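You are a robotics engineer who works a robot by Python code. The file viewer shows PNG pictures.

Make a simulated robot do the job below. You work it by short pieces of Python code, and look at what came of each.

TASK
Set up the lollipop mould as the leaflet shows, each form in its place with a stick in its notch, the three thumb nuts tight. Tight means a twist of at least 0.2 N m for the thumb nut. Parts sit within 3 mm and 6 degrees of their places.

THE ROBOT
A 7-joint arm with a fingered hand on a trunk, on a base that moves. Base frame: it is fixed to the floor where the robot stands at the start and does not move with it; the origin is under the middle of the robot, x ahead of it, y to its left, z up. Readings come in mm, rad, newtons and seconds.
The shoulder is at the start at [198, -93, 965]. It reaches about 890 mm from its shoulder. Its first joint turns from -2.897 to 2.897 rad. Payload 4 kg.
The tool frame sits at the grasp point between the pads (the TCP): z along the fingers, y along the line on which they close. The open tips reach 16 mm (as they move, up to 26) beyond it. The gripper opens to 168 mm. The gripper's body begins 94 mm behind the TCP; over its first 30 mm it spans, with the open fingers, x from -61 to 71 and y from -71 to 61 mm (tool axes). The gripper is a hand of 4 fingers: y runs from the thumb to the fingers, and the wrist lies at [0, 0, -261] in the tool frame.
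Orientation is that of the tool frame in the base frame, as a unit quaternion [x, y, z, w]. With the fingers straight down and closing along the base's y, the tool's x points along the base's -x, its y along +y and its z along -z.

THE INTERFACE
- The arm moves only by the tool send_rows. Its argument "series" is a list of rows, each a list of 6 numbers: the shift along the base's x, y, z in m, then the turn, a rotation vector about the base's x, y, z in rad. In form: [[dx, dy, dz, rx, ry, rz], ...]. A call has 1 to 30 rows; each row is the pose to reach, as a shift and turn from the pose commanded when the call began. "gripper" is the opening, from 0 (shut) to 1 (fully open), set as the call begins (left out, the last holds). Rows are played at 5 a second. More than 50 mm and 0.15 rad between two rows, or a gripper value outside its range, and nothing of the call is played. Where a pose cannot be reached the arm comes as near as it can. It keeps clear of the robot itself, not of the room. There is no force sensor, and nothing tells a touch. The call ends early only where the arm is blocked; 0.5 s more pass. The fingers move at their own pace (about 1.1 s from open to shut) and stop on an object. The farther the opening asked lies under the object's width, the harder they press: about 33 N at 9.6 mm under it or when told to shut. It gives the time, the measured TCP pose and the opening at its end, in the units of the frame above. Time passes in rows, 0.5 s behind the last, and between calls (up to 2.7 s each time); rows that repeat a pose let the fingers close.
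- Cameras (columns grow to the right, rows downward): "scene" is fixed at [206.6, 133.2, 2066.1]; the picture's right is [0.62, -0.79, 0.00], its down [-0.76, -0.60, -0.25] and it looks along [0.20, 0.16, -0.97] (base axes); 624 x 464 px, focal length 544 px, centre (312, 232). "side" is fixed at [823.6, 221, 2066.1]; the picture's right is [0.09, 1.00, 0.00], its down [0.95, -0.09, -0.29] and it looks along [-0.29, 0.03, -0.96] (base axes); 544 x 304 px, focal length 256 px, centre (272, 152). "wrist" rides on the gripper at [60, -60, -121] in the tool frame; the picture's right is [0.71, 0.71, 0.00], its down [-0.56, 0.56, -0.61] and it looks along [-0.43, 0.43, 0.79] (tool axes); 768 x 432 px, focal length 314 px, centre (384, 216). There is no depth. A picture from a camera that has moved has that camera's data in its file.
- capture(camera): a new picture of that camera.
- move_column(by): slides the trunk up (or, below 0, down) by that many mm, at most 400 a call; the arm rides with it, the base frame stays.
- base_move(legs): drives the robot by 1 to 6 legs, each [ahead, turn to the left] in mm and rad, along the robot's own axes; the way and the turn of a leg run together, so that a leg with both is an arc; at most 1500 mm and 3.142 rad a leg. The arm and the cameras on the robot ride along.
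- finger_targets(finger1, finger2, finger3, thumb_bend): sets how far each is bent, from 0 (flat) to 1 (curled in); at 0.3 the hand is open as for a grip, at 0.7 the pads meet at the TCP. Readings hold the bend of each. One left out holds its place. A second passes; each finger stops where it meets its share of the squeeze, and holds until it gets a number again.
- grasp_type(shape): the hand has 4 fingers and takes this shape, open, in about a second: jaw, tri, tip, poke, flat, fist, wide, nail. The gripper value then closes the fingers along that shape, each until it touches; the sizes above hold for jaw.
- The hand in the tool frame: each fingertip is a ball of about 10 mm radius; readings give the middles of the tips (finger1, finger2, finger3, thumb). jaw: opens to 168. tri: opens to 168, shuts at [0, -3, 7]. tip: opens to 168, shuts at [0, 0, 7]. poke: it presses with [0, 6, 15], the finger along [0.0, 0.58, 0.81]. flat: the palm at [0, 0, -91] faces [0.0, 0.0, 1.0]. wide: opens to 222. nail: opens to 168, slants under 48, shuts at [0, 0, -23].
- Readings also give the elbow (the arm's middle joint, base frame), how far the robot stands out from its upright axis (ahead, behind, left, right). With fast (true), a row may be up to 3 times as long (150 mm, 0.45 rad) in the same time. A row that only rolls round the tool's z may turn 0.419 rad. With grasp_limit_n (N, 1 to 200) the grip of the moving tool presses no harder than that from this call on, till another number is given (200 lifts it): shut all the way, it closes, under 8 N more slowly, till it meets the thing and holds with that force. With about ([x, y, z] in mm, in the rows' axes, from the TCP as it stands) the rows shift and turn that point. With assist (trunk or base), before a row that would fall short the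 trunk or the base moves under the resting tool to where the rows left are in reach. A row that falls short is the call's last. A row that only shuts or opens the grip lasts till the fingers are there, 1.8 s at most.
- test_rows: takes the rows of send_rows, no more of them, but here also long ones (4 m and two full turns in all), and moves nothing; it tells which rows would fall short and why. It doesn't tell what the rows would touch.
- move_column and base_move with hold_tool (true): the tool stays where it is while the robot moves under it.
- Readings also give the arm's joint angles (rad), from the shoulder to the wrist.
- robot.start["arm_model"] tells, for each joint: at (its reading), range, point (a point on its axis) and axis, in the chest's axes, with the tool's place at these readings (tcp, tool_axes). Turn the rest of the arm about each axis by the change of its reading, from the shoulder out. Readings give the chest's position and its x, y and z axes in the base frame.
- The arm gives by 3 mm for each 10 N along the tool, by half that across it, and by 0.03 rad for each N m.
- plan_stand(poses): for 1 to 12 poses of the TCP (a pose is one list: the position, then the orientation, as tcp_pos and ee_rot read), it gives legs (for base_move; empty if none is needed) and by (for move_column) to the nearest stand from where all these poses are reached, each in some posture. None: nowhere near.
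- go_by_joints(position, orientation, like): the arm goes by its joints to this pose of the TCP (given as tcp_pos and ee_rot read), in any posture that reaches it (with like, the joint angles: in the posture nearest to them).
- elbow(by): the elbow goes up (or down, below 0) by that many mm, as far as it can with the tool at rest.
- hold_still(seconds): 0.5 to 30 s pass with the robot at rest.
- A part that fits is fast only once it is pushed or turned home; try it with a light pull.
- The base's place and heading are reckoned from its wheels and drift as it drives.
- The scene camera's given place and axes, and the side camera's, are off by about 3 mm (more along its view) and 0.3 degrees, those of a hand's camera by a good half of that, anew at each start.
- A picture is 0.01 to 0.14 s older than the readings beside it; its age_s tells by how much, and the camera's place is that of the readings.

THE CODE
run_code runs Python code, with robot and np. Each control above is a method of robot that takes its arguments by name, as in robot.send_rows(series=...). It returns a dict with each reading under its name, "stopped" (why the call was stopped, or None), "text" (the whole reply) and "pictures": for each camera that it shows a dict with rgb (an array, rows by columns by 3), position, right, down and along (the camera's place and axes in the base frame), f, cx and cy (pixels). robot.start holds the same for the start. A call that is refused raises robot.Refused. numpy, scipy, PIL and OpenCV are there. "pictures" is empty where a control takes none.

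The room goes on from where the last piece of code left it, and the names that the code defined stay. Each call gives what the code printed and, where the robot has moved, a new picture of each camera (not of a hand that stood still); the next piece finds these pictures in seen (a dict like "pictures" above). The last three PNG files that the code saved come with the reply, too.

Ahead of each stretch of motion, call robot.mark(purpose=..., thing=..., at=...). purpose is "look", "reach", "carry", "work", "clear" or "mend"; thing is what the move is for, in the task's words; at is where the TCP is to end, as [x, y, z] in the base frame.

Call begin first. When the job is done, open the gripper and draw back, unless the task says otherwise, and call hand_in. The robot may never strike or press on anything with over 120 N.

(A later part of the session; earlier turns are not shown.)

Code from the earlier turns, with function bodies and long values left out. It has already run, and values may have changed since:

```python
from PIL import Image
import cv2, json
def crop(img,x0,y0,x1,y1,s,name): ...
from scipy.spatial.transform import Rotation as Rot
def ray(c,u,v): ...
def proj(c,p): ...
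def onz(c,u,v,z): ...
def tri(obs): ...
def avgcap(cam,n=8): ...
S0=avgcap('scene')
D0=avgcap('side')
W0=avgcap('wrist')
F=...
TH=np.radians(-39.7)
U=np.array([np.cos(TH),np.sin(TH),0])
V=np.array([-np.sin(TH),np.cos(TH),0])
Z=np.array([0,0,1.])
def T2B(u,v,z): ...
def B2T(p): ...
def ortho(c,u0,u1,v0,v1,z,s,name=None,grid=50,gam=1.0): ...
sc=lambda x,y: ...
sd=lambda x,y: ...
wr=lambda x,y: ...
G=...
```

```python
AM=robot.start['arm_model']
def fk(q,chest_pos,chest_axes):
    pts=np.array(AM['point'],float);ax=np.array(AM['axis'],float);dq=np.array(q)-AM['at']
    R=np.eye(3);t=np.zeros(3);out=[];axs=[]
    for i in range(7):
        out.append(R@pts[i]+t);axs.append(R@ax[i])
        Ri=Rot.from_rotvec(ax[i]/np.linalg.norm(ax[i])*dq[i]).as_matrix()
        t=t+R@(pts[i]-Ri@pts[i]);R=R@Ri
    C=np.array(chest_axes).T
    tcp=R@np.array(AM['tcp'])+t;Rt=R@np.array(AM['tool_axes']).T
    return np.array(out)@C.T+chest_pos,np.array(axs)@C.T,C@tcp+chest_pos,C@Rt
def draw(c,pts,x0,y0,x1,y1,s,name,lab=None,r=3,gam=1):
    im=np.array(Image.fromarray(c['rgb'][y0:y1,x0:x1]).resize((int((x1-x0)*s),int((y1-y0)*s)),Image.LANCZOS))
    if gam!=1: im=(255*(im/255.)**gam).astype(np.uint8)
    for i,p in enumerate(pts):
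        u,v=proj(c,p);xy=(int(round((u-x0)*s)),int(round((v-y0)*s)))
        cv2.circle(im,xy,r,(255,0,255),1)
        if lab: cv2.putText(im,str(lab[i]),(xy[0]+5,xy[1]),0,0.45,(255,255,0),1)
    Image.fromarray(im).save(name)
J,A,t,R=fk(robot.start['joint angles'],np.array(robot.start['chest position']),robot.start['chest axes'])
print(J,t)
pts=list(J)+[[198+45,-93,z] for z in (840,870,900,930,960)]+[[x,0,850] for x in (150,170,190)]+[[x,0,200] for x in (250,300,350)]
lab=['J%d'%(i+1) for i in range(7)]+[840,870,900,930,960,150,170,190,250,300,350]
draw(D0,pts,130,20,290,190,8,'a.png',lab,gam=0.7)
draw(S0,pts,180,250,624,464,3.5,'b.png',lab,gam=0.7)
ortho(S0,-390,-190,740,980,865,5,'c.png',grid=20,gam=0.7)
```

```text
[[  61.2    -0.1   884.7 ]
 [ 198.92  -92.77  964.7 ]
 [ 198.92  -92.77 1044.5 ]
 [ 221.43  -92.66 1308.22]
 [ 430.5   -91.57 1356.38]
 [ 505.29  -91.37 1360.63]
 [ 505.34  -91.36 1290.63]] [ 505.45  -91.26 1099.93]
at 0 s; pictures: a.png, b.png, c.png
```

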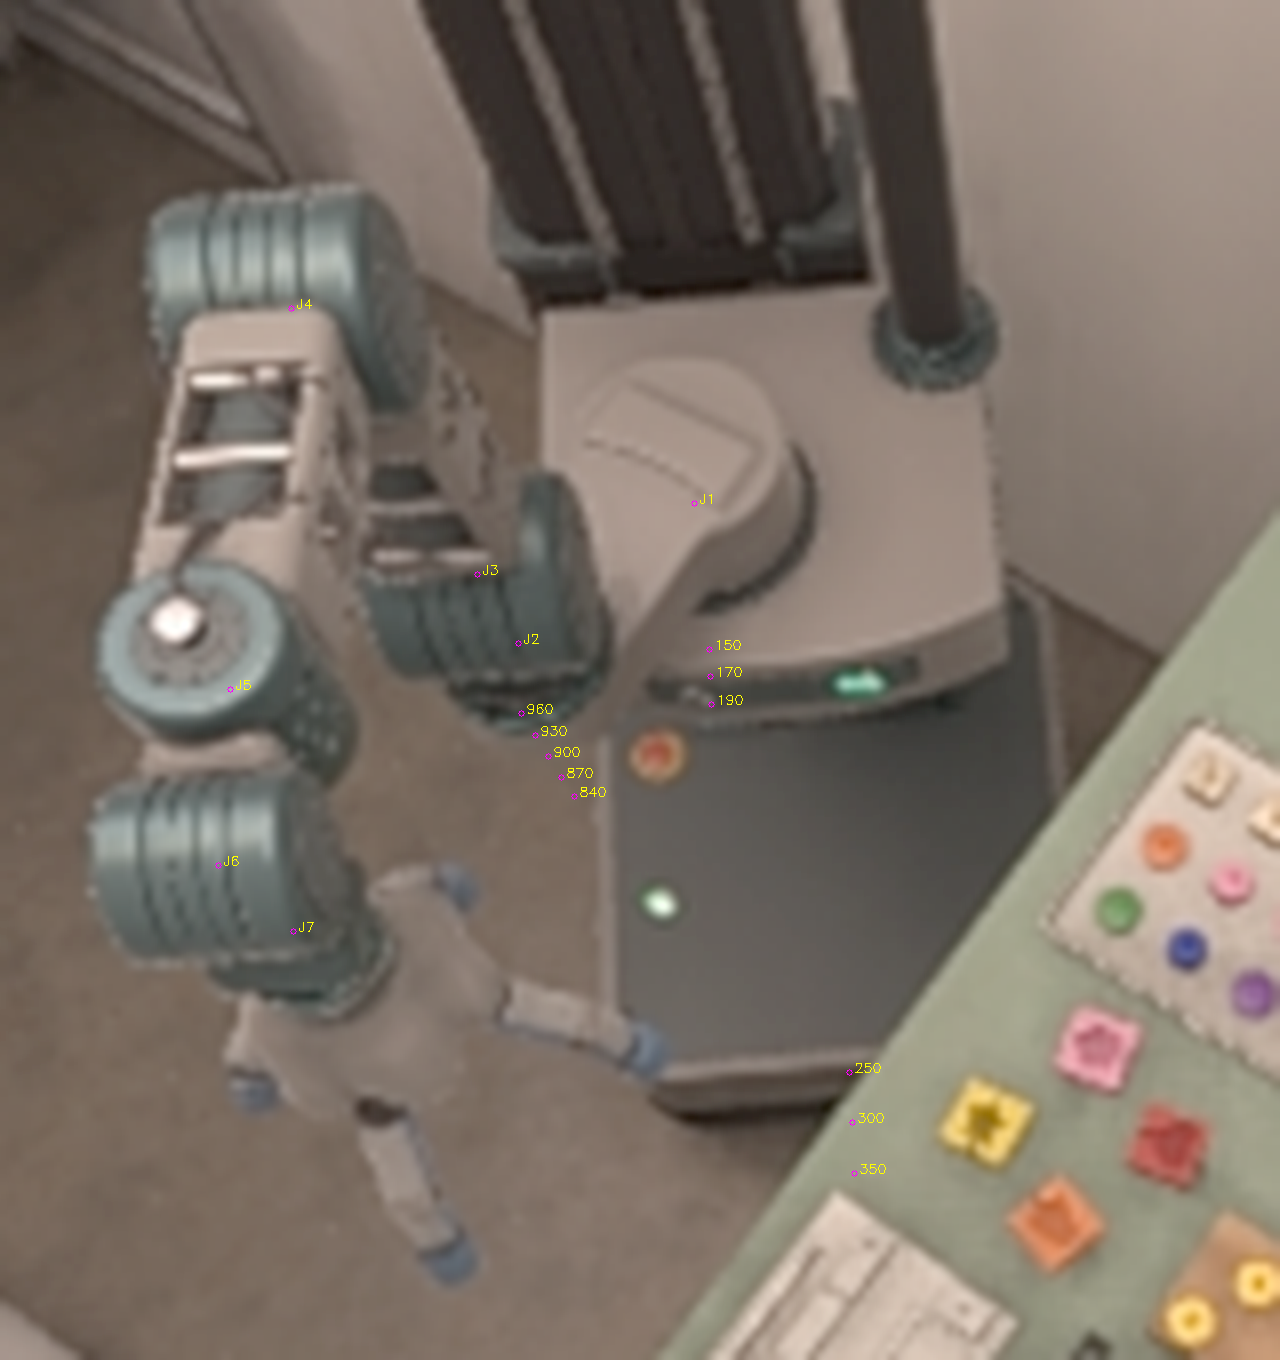

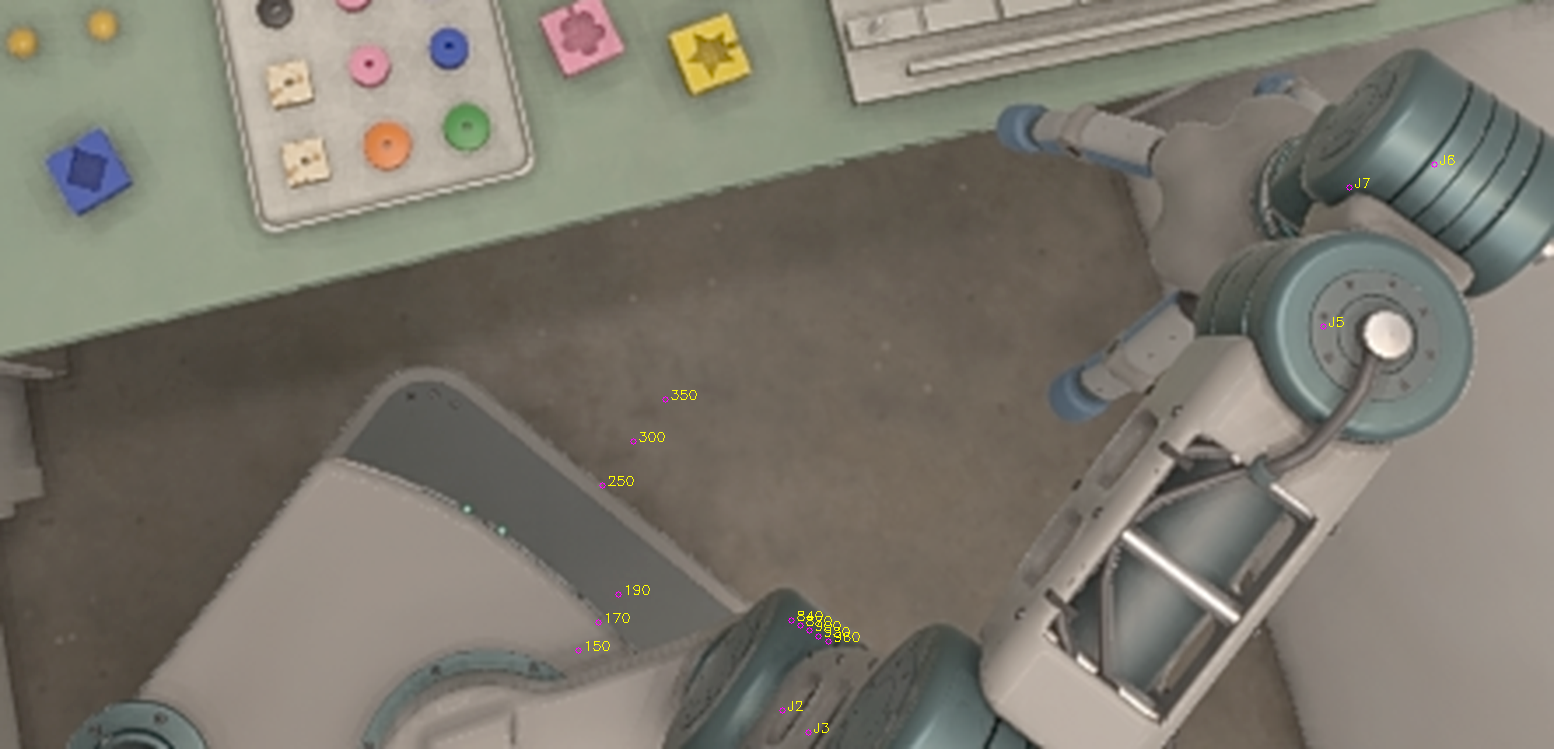

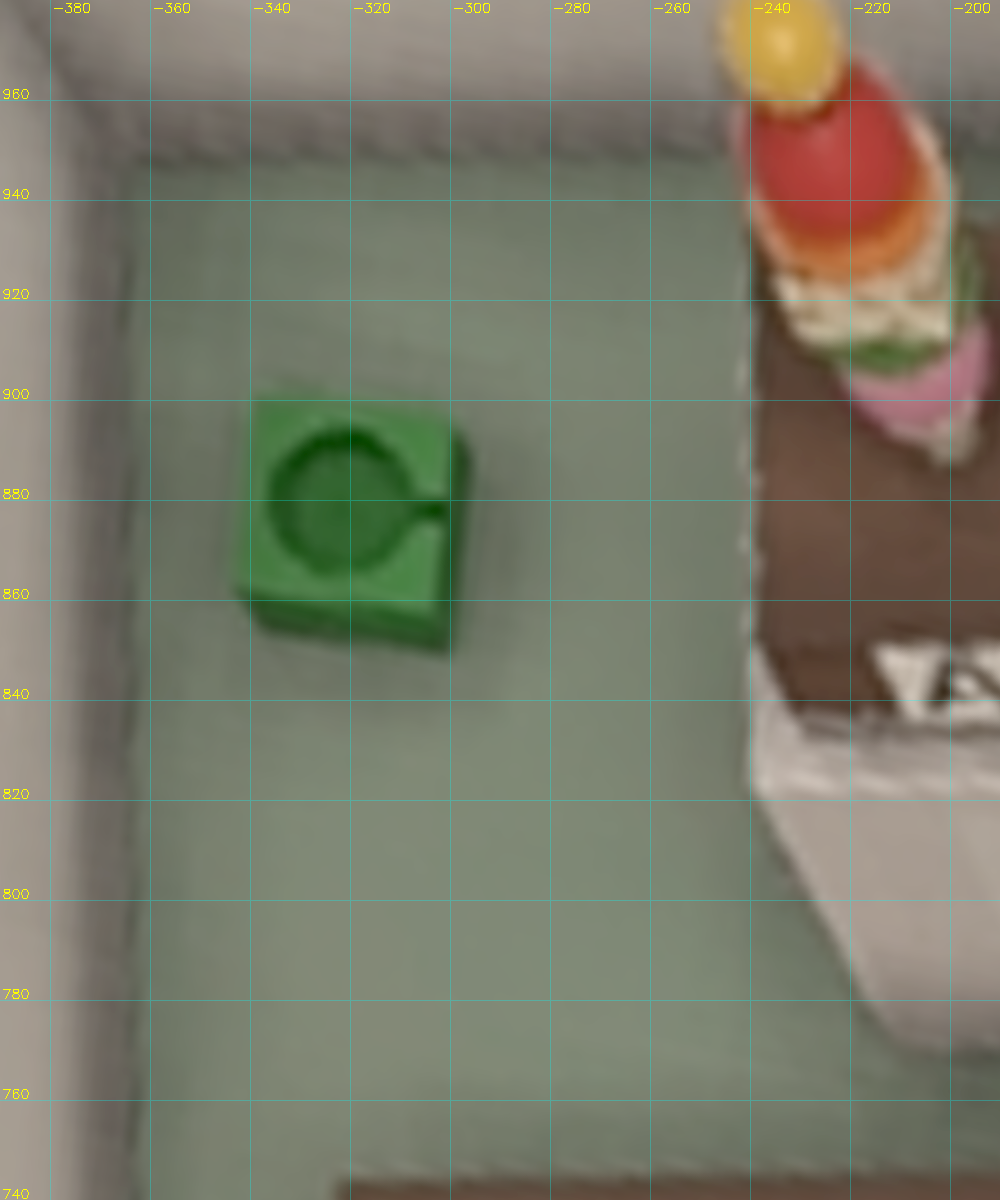

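```python
LOG=[]
def st(r,show=True):
    global cur
    cur=r
    if show:
        R=Rot.from_quat(r['ee_rot']).as_matrix()
        print('t',r['time'],'stop',r['stopped'],'| tcpT',B2T(r['tcp_pos']),'z',B2T(R[:,2]).round(3),'y',B2T(R[:,1]).round(3),'gap',r['finger_gap'])
        print('  q',np.array(r['joint angles']),'bend',r['bend'],'tips',r['fingertips'],'trunk',r['trunk travel left (down, up)'],'base',r['robot x, y, heading'])
    return r
robot.mark(purpose='reach',thing='green form',at=T2B(-321,879,862).round().tolist())
st(robot.move_column(by=55))
st(robot.base_move(legs=[[0,0.96],[150,0]]))
print(cur['text'])
```

```text
t 1.3 stop None | tcpT [ 446.18  252.54 1153.4 ] z [-0. -0. -1.] y [-0.64  0.77 -0.  ] gap 167.7
  q [ 0.59 -0.6  -0.05  1.56  0.    1.63 -1.57] bend [0.3, 0.3, 0.3, 0.3] tips [[93.0, 0.1, 6.9], [0.5, 93.0, 6.8], [-92.9, 0.0, 6.5], [-0.9, -92.6, 7.4]] trunk [-584.0, 6.0] base [2.1, 1.6, -0.005]
t 5.5 stop None | tcpT [  39.78  656.89 1155.4 ] z [ 0. -0. -1.] y [-1.   -0.08 -0.  ] gap 167.7
  q [ 0.59 -0.59 -0.05  1.56  0.    1.63 -1.57] bend [0.3, 0.3, 0.3, 0.3] tips [[93.0, 0.1, 6.9], [0.5, 93.0, 6.8], [-92.9, 0.0, 6.5], [-0.9, -92.6, 7.4]] trunk [-583.0, 7.0] base [88.9, 122.0, 0.956]
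time: 5.5
tcp_pos: [450.2, 480.0, 1155.4]
ee_rot: [-0.46, 0.888, -0.001, 0.0]
finger_gap: 167.7
shape: jaw
bend: [0.3, 0.3, 0.3, 0.3]
fingertips: [[93.0, 0.1, 6.9], [0.5, 93.0, 6.8], [-92.9, 0.0, 6.5], [-0.9, -92.6, 7.4]]
joint angles: [0.592, -0.595, -0.049, 1.56, 0.0, 1.63, -1.567]
elbow: [288.9, 247.5, 1364.4]
trunk travel left (down, up): [-583.0, 7.0]
robot x, y, heading: [88.9, 122.0, 0.956]
stands out: [609.0, 262.0, 267.0, 267.0]
chest position: [85.2, 120.9, 1099.3]
chest axes: [[0.5761, 0.8174, 0.0003], [-0.8174, 0.5761, 0.0], [-0.0002, -0.0002, 1.0]]
at 5 s; pictures: scene, wrist, side
```

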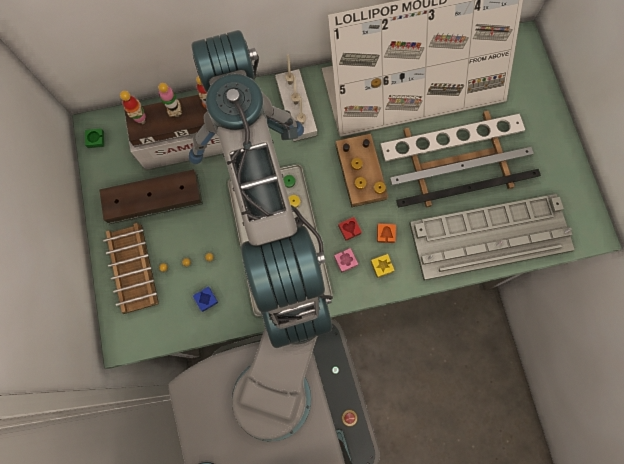

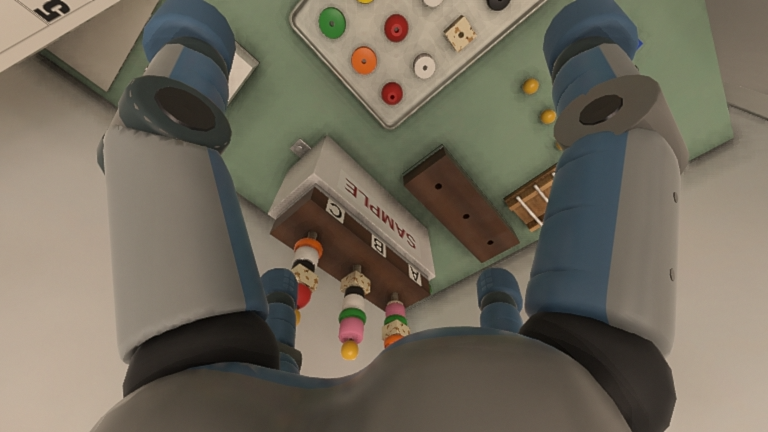

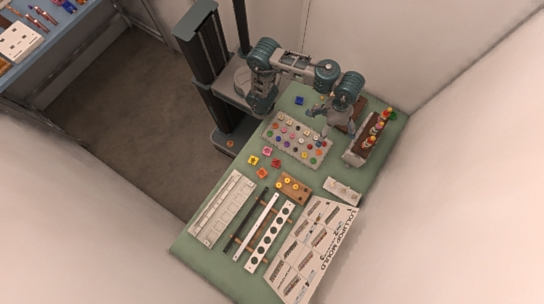

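```python
WA=[seen['wrist']]
SA=dict(seen)
st(robot.finger_targets(finger1=1.0,finger3=1.0,finger2=0.5,thumb_bend=0.5))
c=robot.capture(camera='side')['pictures']['side']
crop(c['rgb'],270,50,390,170,8,'a.png')
```

```text
t 6.7 stop None | tcpT [  39.72  657.1  1155.2 ] z [ 0. -0. -1.] y [-1.   -0.08 -0.  ] gap 51.8
  q [ 0.59 -0.59 -0.05  1.56  0.    1.63 -1.57] bend [0.53, 0.42, 0.53, 0.5] tips [[41.8, -0.1, 13.0], [0.4, 68.2, 11.4], [-42.0, 0.6, 13.2], [0.1, -52.1, 6.2]] trunk [-583.0, 7.0] base [88.8, 121.9, 0.956]
at 7 s; pictures: scene, wrist, side, a.png
```

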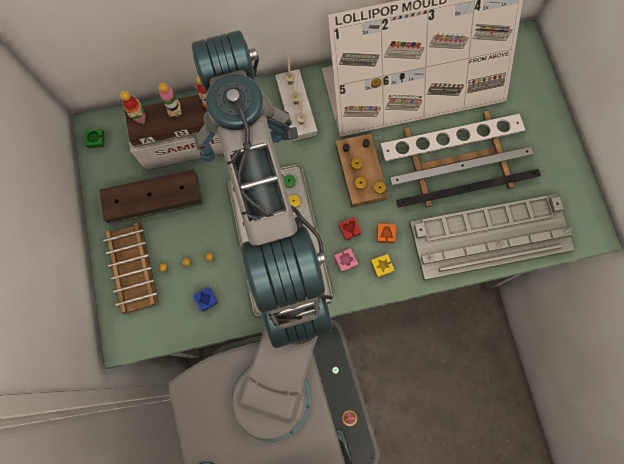

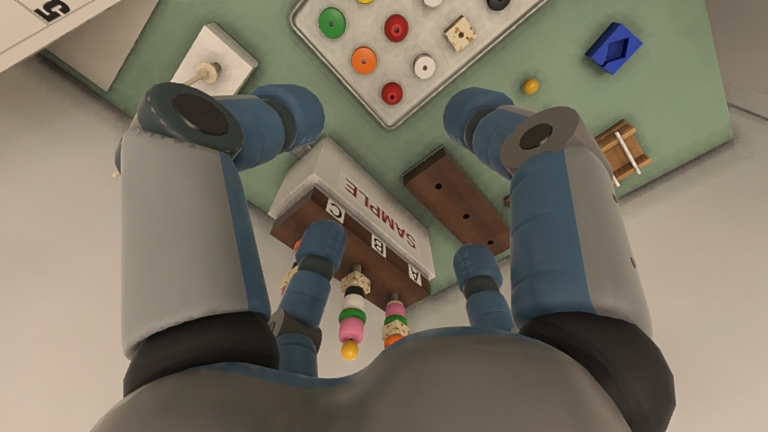

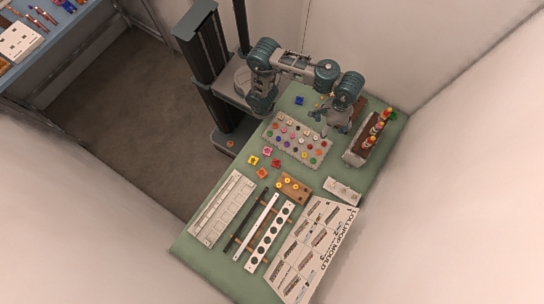

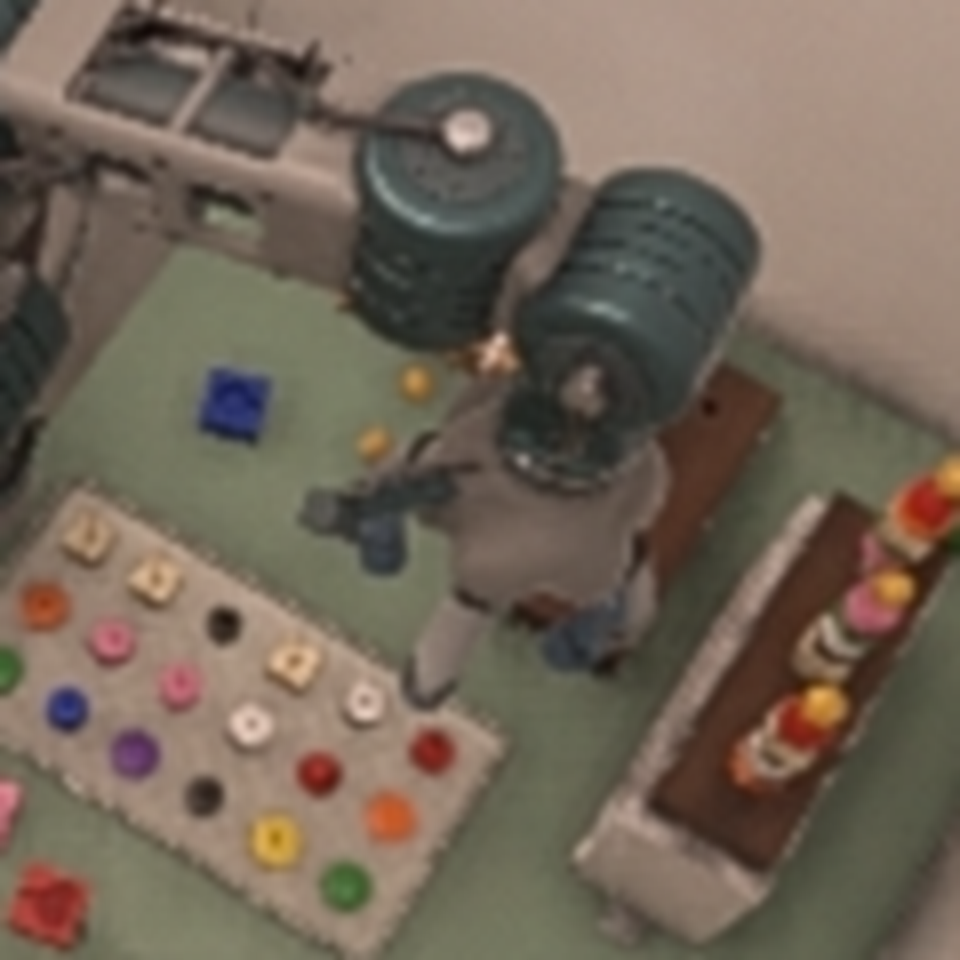

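```python
def tool_cam(c,r):
    R=Rot.from_quat(r['ee_rot']).as_matrix();p=np.array(r['tcp_pos'])
    d=dict(c);d['position']=R.T@(c['position']-p)
    for k in('right','down','along'): d[k]=R.T@c[k]
    return d
WT=tool_cam(W0,robot.start);print({k:v for k,v in WT.items() if k!='rgb'})
def onplane(c,u,v,n,d0):
    o,d=ray(c,u,v);n=np.array(n,float);return o+d*(d0-o@n)/(d@n)
for nm,px in {'thumb knuckle open':(186,110),'thumb knuckle .5':(200,114)}.items(): print(nm,onplane(WT,*px,[1,0,0],11))
for nm,px in {'f1 knuckle open':(602,110),'f1 knuckle .53':(537,138)}.items(): print(nm,onplane(WT,*px,[0,1,0],-11))
st(robot.hold_still(seconds=0.5))
```

```text
{'position': array([  60.14,  -61.94, -120.16]), 'right': array([ 0.71,  0.71, -0.  ]), 'down': array([-0.56,  0.56, -0.62]), 'along': array([-0.44,  0.44,  0.79]), 'f': 314.1, 'cx': 384.0, 'cy': 216.0, 'age_s': 0.092}
thumb knuckle open [ 11.   -75.92 -49.54]
thumb knuckle .5 [ 11.   -73.59 -47.54]
f1 knuckle open [ 76.92 -11.   -51.6 ]
f1 knuckle .53 [ 63.91 -11.   -45.62]
t 7.2 stop None | tcpT [  39.72  657.1  1155.2 ] z [ 0. -0. -1.] y [-1.   -0.08 -0.  ] gap 38.4
  q [ 0.59 -0.59 -0.05  1.56  0.    1.63 -1.57] bend [0.68, 0.47, 0.68, 0.5] tips [[14.4, -0.1, 4.4], [-0.3, 58.6, 9.6], [-14.4, -0.5, 5.1], [0.1, -52.1, 6.2]] trunk [-583.0, 7.0] base [88.8, 121.9, 0.956]
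at 7 s; pictures: scene, wrist, side
```

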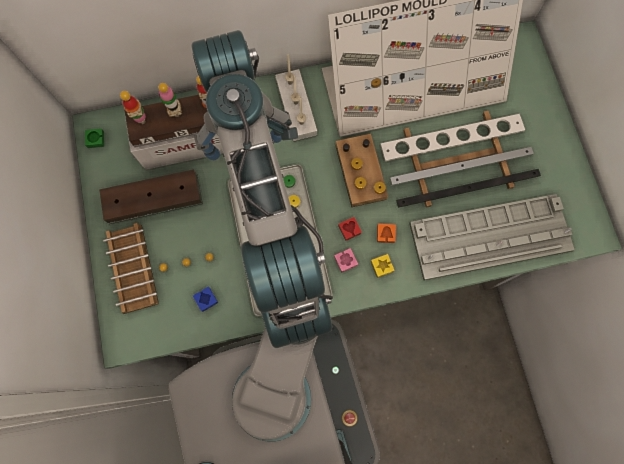

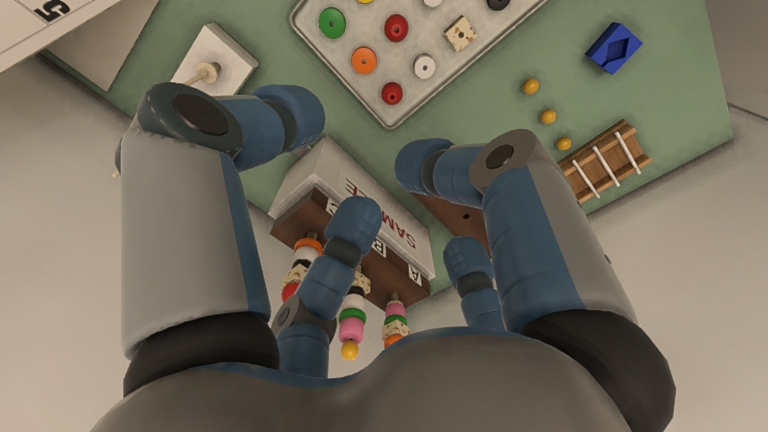

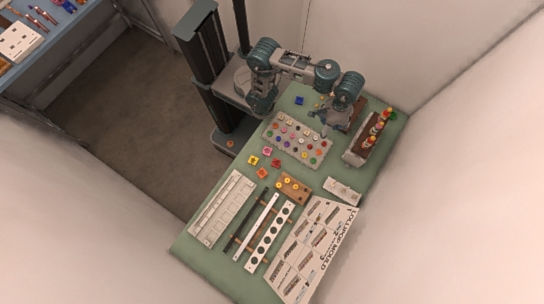

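```python
print(onplane(WT,499,157,[0,1,0],-11))
st(robot.finger_targets(finger1=0.0,finger3=1.0))
st(robot.hold_still(seconds=1.0))
c=robot.capture(camera='side')['pictures']['side']
crop(c['rgb'],270,50,390,170,8,'a.png')
```

```text
[ 53.96 -11.   -42.29]
t 8.5 stop None | tcpT [  39.72  657.1  1155.2 ] z [ 0. -0. -1.] y [-1.   -0.08 -0.  ] gap 69.0
  q [ 0.59 -0.59 -0.05  1.56  0.    1.63 -1.57] bend [0.43, 0.5, 0.89, 0.5] tips [[66.0, 0.3, 13.7], [-0.4, 52.4, 6.9], [23.3, 0.2, -27.7], [0.1, -52.1, 6.2]] trunk [-583.0, 7.0] base [88.8, 121.9, 0.956]
t 9.5 stop None | tcpT [  39.72  657.1  1155.2 ] z [ 0. -0. -1.] y [-1.   -0.08 -0.  ] gap 116.7
  q [ 0.59 -0.59 -0.05  1.56  0.    1.63 -1.57] bend [0.08, 0.5, 0.97, 0.5] tips [[120.6, -0.2, -8.9], [-0.4, 52.4, 6.9], [24.4, 0.1, -44.3], [0.1, -52.1, 6.2]] trunk [-583.0, 7.0] base [88.8, 121.9, 0.956]
at 9 s; pictures: scene, wrist, side, a.png
```

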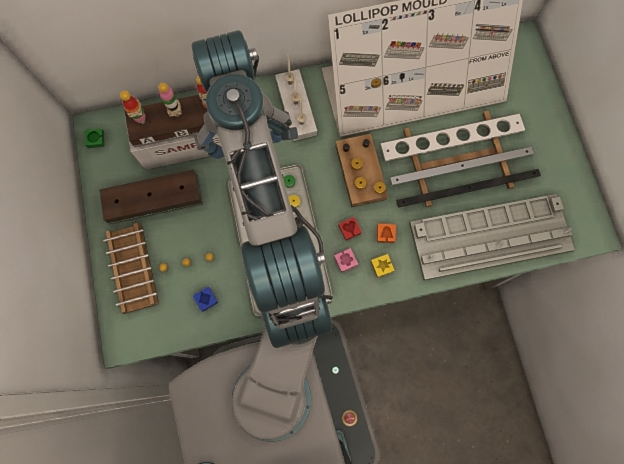

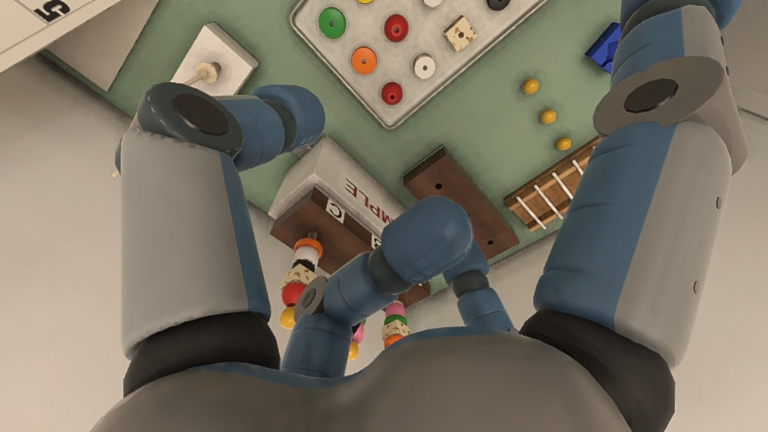

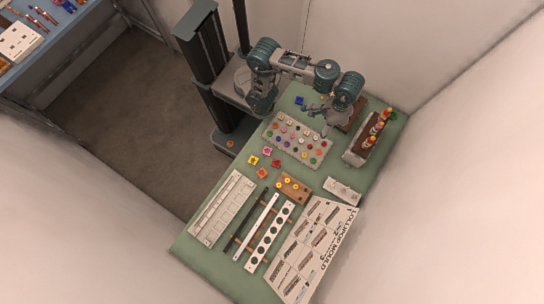

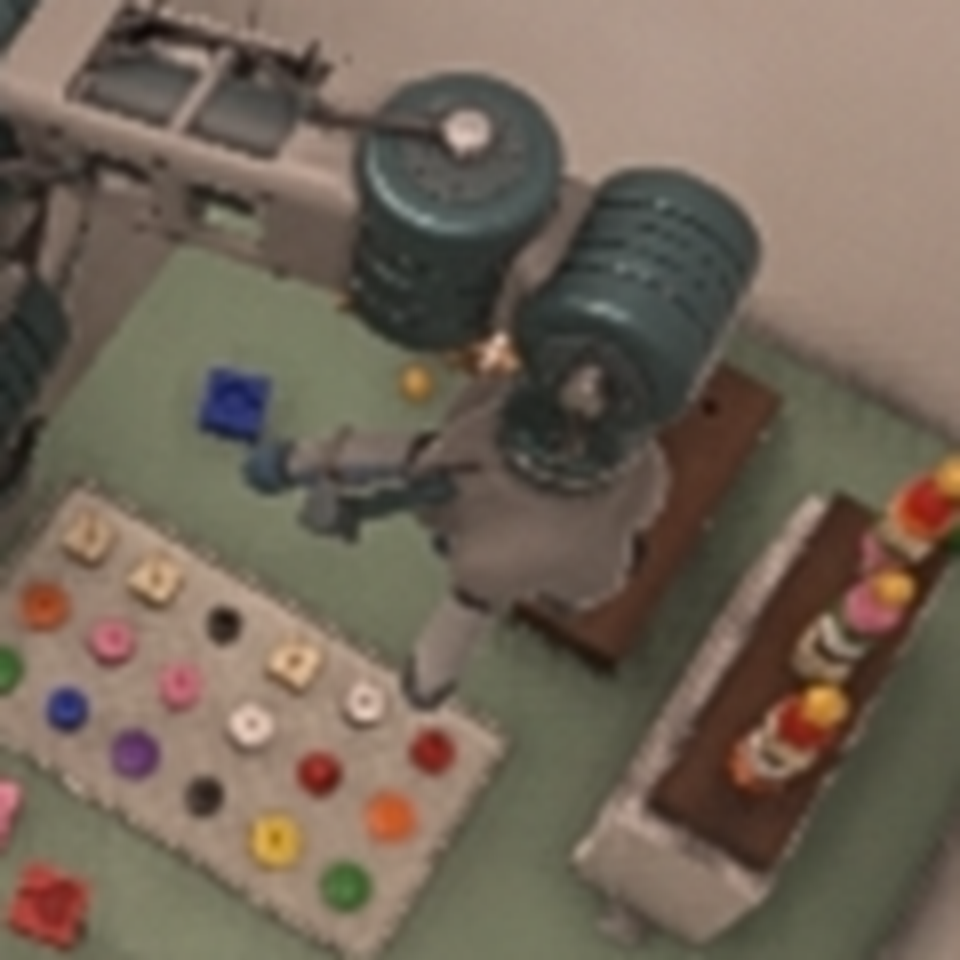

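```python
from scipy.spatial.transform import Slerp
from scipy.interpolate import CubicSpline, PchipInterpolator
print('f3 knuckle',onplane(WT,312,294,[0,1,0],-11))
def ori(yaw,lean_u=0,lean_v=0):
    """tool down; tool y at angle yaw (deg, table frame); wrist leaning toward +u/+v by the given degrees"""
    a=np.radians(yaw);y=U*np.cos(a)+V*np.sin(a);z=-Z;x=np.cross(y,z)
    R=np.stack([x,y,z],1)
    w=U*np.tan(np.radians(lean_u))+V*np.tan(np.radians(lean_v))+Z;w/=np.linalg.norm(w)
    ax=np.cross(Z,w);s=np.linalg.norm(ax)
    return R if s<1e-9 else Rot.from_rotvec(ax/s*np.arcsin(s)).as_matrix()@R
def sync():
    global cmd
    cmd=(np.array(cur['tcp_pos'],float),Rot.from_quat(cur['ee_rot']).as_matrix())
def path(wps,vmax=40,wmax=0.13,vend=None,start=None):
    """wps: list of (table pos, R). smooth path, eased at both ends"""
    s0=start or cmd
    Ps=np.array([s0[0]]+[T2B(*w[0]) for w in wps]);Rs=Rot.from_matrix([s0[1]]+[w[1] for w in wps])
    seg=[max(np.linalg.norm(Ps[i+1]-Ps[i])/vmax,(Rs[i+1]*Rs[i].inv()).magnitude()/wmax,1e-3) for i in range(len(wps))]
    s=np.r_[0,np.cumsum(seg)]
    fp=PchipInterpolator(s,Ps) if len(s)>2 else (lambda t:Ps[0]+np.outer(np.atleast_1d(t)/s[-1],Ps[1]-Ps[0]))
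    sl=Slerp(s,Rs)
    tt=np.linspace(0,s[-1],2001);pp=fp(tt);rr=sl(tt)
    d=np.maximum(np.linalg.norm(np.diff(pp,axis=0),axis=1)/vmax,(rr[1:]*rr[:-1].inv()).magnitude()/wmax)+1e-9
    L=np.r_[0,np.cumsum(d)];tot=L[-1]
    mid=(L[1:]+L[:-1])/2
    sp=np.minimum(1,np.minimum(np.sqrt(0.08+mid*0.9),np.sqrt(0.02+(tot-mid)*0.6)))
    Tm=np.r_[0,np.cumsum(d/sp)];n=max(1,int(np.ceil(Tm[-1])))
    ts=np.interp(np.arange(1,n+1)/n*Tm[-1],Tm,tt)
    return [(fp(np.array([t]))[0],sl(min(t,s[-1])).as_matrix()) for t in ts]
def rows_of(poses,base=None):
    b=base or cmd
    return [list((p-b[0])/1000)+list(Rot.from_matrix(R@b[1].T).as_rotvec()) for p,R in poses]
def play(poses,show=True,**kw):
    global cmd
    for i in range(0,len(poses),30):
        ch=poses[i:i+30]
        r=robot.send_rows(series=[[float(x) for x in row] for row in rows_of(ch)],**kw)
        kw.pop('gripper',None)
        st(r,show and (i+30>=len(poses) or r['stopped']))
        if r['stopped']:
            print(r['text']);sync();return r
        cmd=(ch[-1][0].copy(),ch[-1][1].copy())
    return r
def go(wps,vmax=40,wmax=0.13,show=True,**kw): return play(path(wps,vmax,wmax),show,**kw)
def test(wps):
    ps=path(wps,45,0.14)
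    if len(ps)>30: ps=[ps[int(i)] for i in np.linspace(0,len(ps)-1,30)]
    r=robot.test_rows(series=[[float(x) for x in row] for row in rows_of(ps)]);print(r['text']);return r
sync()
st(robot.finger_targets(finger1=0.8,finger2=0.6,thumb_bend=0.52))
Rg=ori(264,5,-9)
r=test([((-250,690,1060),Rg),((-295,790,980),Rg),((-308,868,920),Rg),((-309,870,868),Rg)])
print(r.keys())
```

```text
f3 knuckle [-30.71 -11.   -41.8 ]
t 10.8 stop None | tcpT [  39.72  657.1  1155.2 ] z [ 0. -0. -1.] y [-1.   -0.08 -0.  ] gap 68.5
  q [ 0.59 -0.59 -0.05  1.56  0.    1.63 -1.57] bend [0.41, 0.6, 1.0, 0.52] tips [[68.0, 0.1, 15.7], [0.1, 31.0, 7.0], [22.5, 0.2, -52.1], [0.5, -48.3, 6.7]] trunk [-583.0, 7.0] base [88.8, 121.9, 0.956]
every row is in reach
fingertips at the last pose, as now bent (base frame): [[367.0, 821.0, 846.0], [297.0, 847.0, 856.0], [333.0, 841.0, 916.0], [353.0, 901.0, 868.0]]
dict_keys(['stopped', 'text', 'every row is in reach', 'fingertips at the last pose, as now bent (base frame)', 'pictures'])
at 11 s; pictures: scene, wrist, side
```

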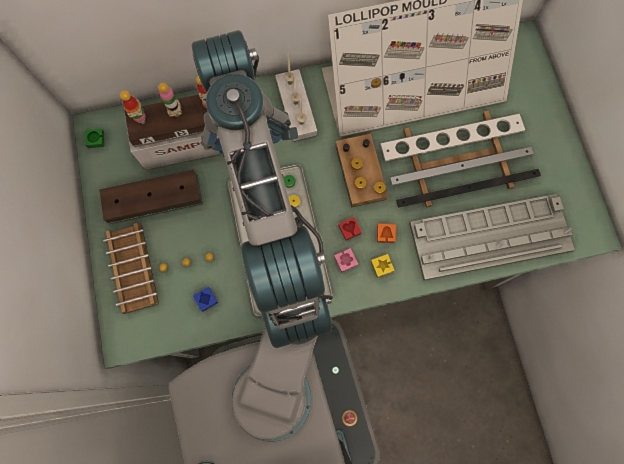

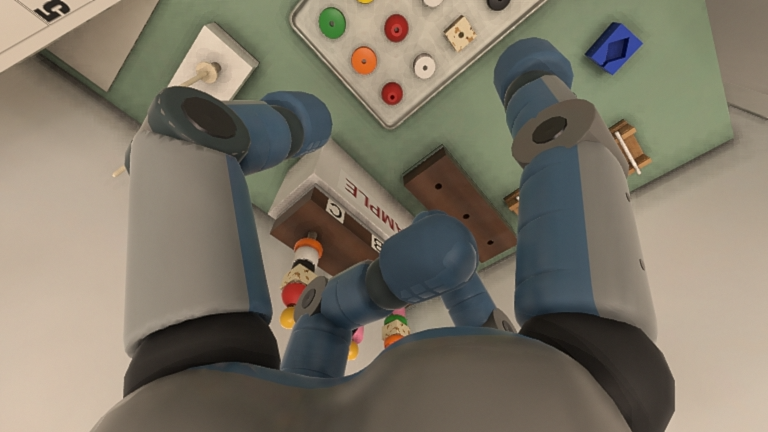

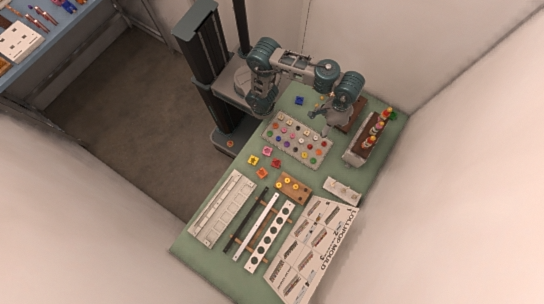

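```python
from scipy.optimize import least_squares
VIEWS={'S':dict(kind='scene',cam=S0),'D':dict(kind='side',cam=D0),'W0':dict(kind='wrist',cam=W0,stand=0,R=Rot.from_quat(robot.start['ee_rot']).as_matrix()),
 'W1':dict(kind='wrist',cam=WA[0],stand=1,R=Rot.from_quat(cur['ee_rot']).as_matrix())}
OBS={}
def ob(name,view,u,v,s=0.5): OBS.setdefault(name,{})[view]=(u,v,s)
for k,o in list(F.items())+list(G.items()):
    if k in('boxFRtop','pole','platFL'): continue
    for c,u,v in o: ob(k,'S' if c is S0 else 'D' if c is D0 else 'W0',u,v,0.4 if c is not D0 else 0.4)
for k,(a,b,d) in {'cg':((722,453),(332,23),(816,604)),'co':((668,464),(364,61),(844,560)),'cr':((613,474),(392,97),(871,519)),'cw':((623,523),(425,67),(827,488)),'cn':((634,576),(461,34),(783,464)),
 'h1':((454,468),(438,186),(971,416)),'h2':((373,486),(466,216),(1008,360)),'h3':((291,503),(490,242),(1043,304)),'b1':((523,643),(531,86),(808,365)),'b2':((466,656),(548,117),(835,327)),'b3':((408,668),(563,143),(860,289))}.items():
    ob(k,'S',a[0]/2.5,a[1]/2.5);ob(k,'W1',b[0]+.5,b[1]+.5,0.8);ob(k,'D',150+d[0]/5,40+d[1]/5)
ob('lolB','W1',349.5,349.5,0.8);ob('tFL','W1',733.5,139,1.0)
ob('b1','W0',1514/2,468/2,0.8)
def adj(c,dp,dr):
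    d=dict(c);d['position']=c['position']+dp;M=Rot.from_rotvec(dr).as_matrix()
    for k in('right','down','along'): d[k]=M@c[k]
    return d
def camof(v,X):
    if v['kind']=='scene': return adj(v['cam'],X['scene'][:3],X['scene'][3:]/1000)
    if v['kind']=='side': return adj(v['cam'],X['side'][:3],X['side'][3:]/1000)
    c=adj(v['cam'],v['R']@X['he'][:3],v['R']@X['he'][3:]/1000)
    s=X['st%d'%v['stand']];M=Rot.from_rotvec([0,0,s[2]/1000]).as_matrix()
    c=adj(c,M@c['position']-c['position']+[s[0],s[1],0],[0,0,s[2]/1000])
    return c
def bundle(verbose=True):
    stands=sorted({v['stand'] for v in VIEWS.values() if v['kind']=='wrist'})
    pri={'scene':np.array([3,3,5,5,5,5.]),'side':np.array([3,3,5,5,5,5.]),'he':np.array([1.7,1.7,1.7,3,3,3.])}
    for s in stands: pri['st%d'%s]=np.array([2,2,4.]) if s==0 else np.array([10,10,20.])
    names=[k for k,o in OBS.items() if len(o)>=2]
    p0=[tri([(VIEWS[v]['cam'],u,w) for v,(u,w,s) in OBS[k].items()])[0] for k in names]
    keys=list(pri);n0=sum(len(pri[k]) for k in keys)
    def unpack(x):
        X={};i=0
        for k in keys: X[k]=x[i:i+len(pri[k])];i+=len(pri[k])
        return X,x[n0:].reshape(-1,3)
    def res(x):
        X,Pn=unpack(x);C={k:camof(v,X) for k,v in VIEWS.items()};r=[X[k]/pri[k] for k in keys]
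        for k,p in zip(names,Pn):
            for v,(u,w,s) in OBS[k].items(): r.append((proj(C[v],p)-[u,w])/s)
        return np.concatenate(r)
    so=least_squares(res,np.r_[np.zeros(n0),np.ravel(p0)],loss='soft_l1')
    X,Pn=unpack(so.x)
    if verbose:
        print('rms',np.sqrt(np.mean(so.fun**2)));[print(k,X[k]) for k in keys]
    return X,dict(zip(names,Pn))
X,PT=bundle()
def belief(p,s):
    s=X['st%d'%s];return Rot.from_rotvec([0,0,-s[2]/1000]).apply(np.asarray(p)-[s[0],s[1],0])
for k,p in PT.items(): print(k,B2T(p),B2T(belief(p,1)))
```

```text
rms 0.3234775772057987
scene [ 0.7  -0.4  -0.58  4.76 -0.1   0.69]
side [-0.54  0.44  1.6  -1.29  1.86 -2.17]
he [-0.03 -0.1   0.11 -0.64 -0.28 -0.29]
st0 [-0.14 -0.18  0.52]
st1 [ 1.78  4.52 -5.49]
postL [377.89 494.5  877.99] [376.71 491.96 877.99]
postR [698.44 487.85 879.01] [697.29 487.08 879.01]
blackL [358.5  568.53 867.38] [356.92 565.89 867.38]
blackM [516.77 570.86 866.47] [515.17 569.08 866.47]
barL [357.21 624.52 870.39] [355.32 621.87 870.39]
barM [515.48 626.11 870.88] [513.58 624.33 870.88]
barR [673.96 628.19 870.53] [672.05 627.27 870.53]
plateL [354.22 699.69 870.13] [351.92 697.03 870.13]
plateR [675.66 703.73 869.19] [673.33 702.83 869.19]
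baseFL [361.76 386.21 857.92] [361.18 383.59 857.92]
star [276.12 435.08 864.72] [275.27 431.99 864.72]
nut1 [271.69 677.44 889.31] [269.52 674.31 889.31]
nut2 [269.25 629.39 889.14] [267.34 626.25 889.14]
nut3 [309.02 608.33 890.83] [307.22 605.41 890.83]
pin1 [256.82 723.07 885.82] [254.4  719.86 885.82]
pin2 [305.7  724.77 885.18] [303.26 721.83 885.18]
studLtop [379.47 425.87 905.95] [378.67 423.35 905.95]
studMtop [537.17 424.35 904.4 ] [536.38 422.68 904.4 ]
studLbot [378.14 426.58 875.74] [377.33 424.04 875.74]
studMbot [538.1  426.28 870.75] [537.3  424.63 870.75]
tFL [-367.02  344.98  848.5 ] [-367.36  338.36  848.5 ]
tBL [-373.69  961.61  851.15] [-377.42  954.94  851.15]
tFR [830.4  360.13 832.75] [829.95 360.08 832.75]
lolA [-174.83  829.02 1106.33] [-177.83  823.45 1106.33]
lolB [-100.42  831.35 1105.35] [-103.43  826.18 1105.35]
lolC [ -23.55  830.05 1109.32] [ -26.56  825.31 1109.32]
leafTL [ 251.55  916.92 1114.41] [ 248.06  913.68 1114.41]
leafBL [255.94 767.71 858.84] [253.27 764.5  858.84]
leafBR [672.95 769.84 857.13] [670.26 768.92 857.13]
green [-325.95  889.38  857.56] [-329.28  882.98  857.56]
blue [-125.66  445.18  869.09] [-126.56  439.88  869.09]
cg [110.49 679.67 855.47] [108.31 675.66 855.47]
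co [ 57.94 678.56 858.79] [ 55.76 674.27 858.79]
cr [  5.03 678.85 862.3 ] [  2.85 674.27 862.3 ]
cw [  7.12 625.93 871.47] [  5.23 621.36 871.47]
cn [  7.85 574.86 868.63] [  6.24 570.29 868.63]
h1 [-134.67  706.95  883.24] [-137.    701.6   883.24]
h2 [-210.29  705.78  882.78] [-212.62  700.01  882.78]
h3 [-285.79  705.02  882.87] [-288.11  698.84  882.87]
b1 [-103.49  537.35  856.72] [-104.89  532.18  856.72]
b2 [-156.24  537.17  857.31] [-157.64  531.7   857.31]
b3 [-208.85  536.69  856.45] [-210.25  530.93  856.45]
at 11 s; pictures: none, as the robot has not moved
```

```python
SC=camof(VIEWS['S'],X)
g=onz(SC,236/2.5,342/2.5,866);print(B2T(g),B2T(belief(g,1)))
wp=[((-240,690,1090),ori(250,4,-10)),((-298,790,1050),ori(264,5,-12)),((-302,852,1020),ori(264,5,-11)),((-306,870,950),ori(264,5,-7))]
test(wp)
robot.mark(purpose='reach',thing='green form',at=T2B(-306,870,950).round().tolist())
go(wp[:2],vmax=42)
J,A,t,R=fk(cur['joint angles'],np.array(cur['chest position']),cur['chest axes']);print([B2T(j) for j in J])
```

```text
[-323.09  884.72  866.  ] [-326.4   878.33  866.  ]
every row is in reach
fingertips at the last pose, as now bent (base frame): [[368.0, 819.0, 928.0], [299.0, 844.0, 939.0], [336.0, 841.0, 999.0], [355.0, 899.0, 948.0]]
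t 14.7 stop None | tcpT [-297.86  789.76 1047.5 ] z [-0.09  0.2  -0.98] y [-0.11 -0.97 -0.19] gap 35.6
  q [-0.56  0.26  0.42  1.35 -0.    1.15 -2.65] bend [0.79, 0.6, 1.0, 0.52] tips [[-7.7, 0.4, -8.7], [0.2, 29.9, 7.1], [22.5, 0.2, -52.1], [0.5, -48.3, 6.7]] trunk [-583.0, 7.0] base [88.8, 121.9, 0.956]
[array([-16.57, 207.47, 939.59]), array([-116.2 ,  340.27, 1019.56]), array([-116.22,  340.27, 1099.36]), array([-168.27,  469.75, 1324.27]), array([-248.24,  668.72, 1317.67]), array([-275.73,  736.81, 1302.76]), array([-281.55,  751.18, 1234.5 ])]
at 15 s; pictures: scene, wrist, side
```

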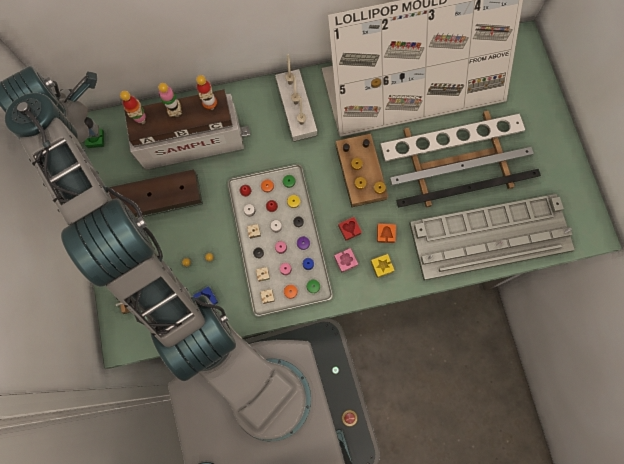

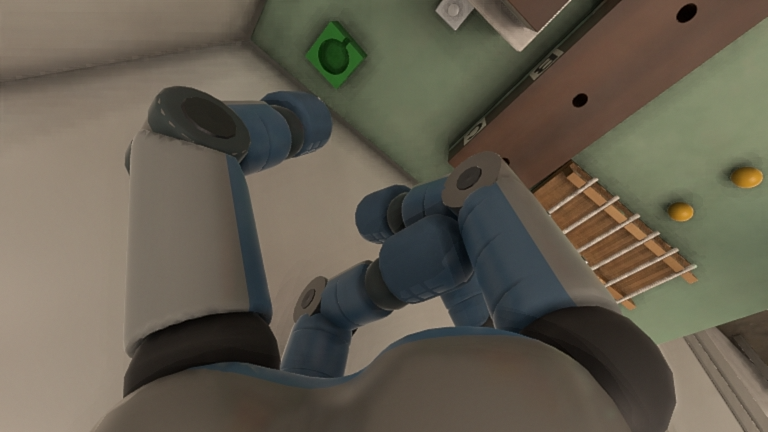

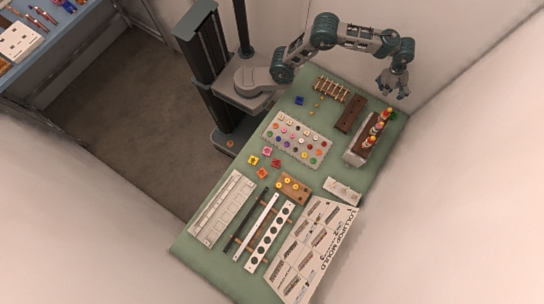

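```python
def wcap(name=None,stand=None,n=3):
    c=avgcap('wrist',n);R=Rot.from_quat(cur['ee_rot']).as_matrix()
    if name: VIEWS[name]=dict(kind='wrist',cam=c,stand=stand if stand is not None else STAND,R=R,r=cur)
    return adj(c,R@X['he'][:3],R@X['he'][3:]/1000)
STAND=1
w=wcap('W2')
ortho(w,-400,-200,780,980,866,6,'a.png',grid=10,gam=0.7)
crop(w['rgb'],240,0,560,140,5,'b.png')
print(B2T(w['position']))
```

```text
[-220.42  818.06 1171.61]
at 15 s; pictures: a.png, b.png
```

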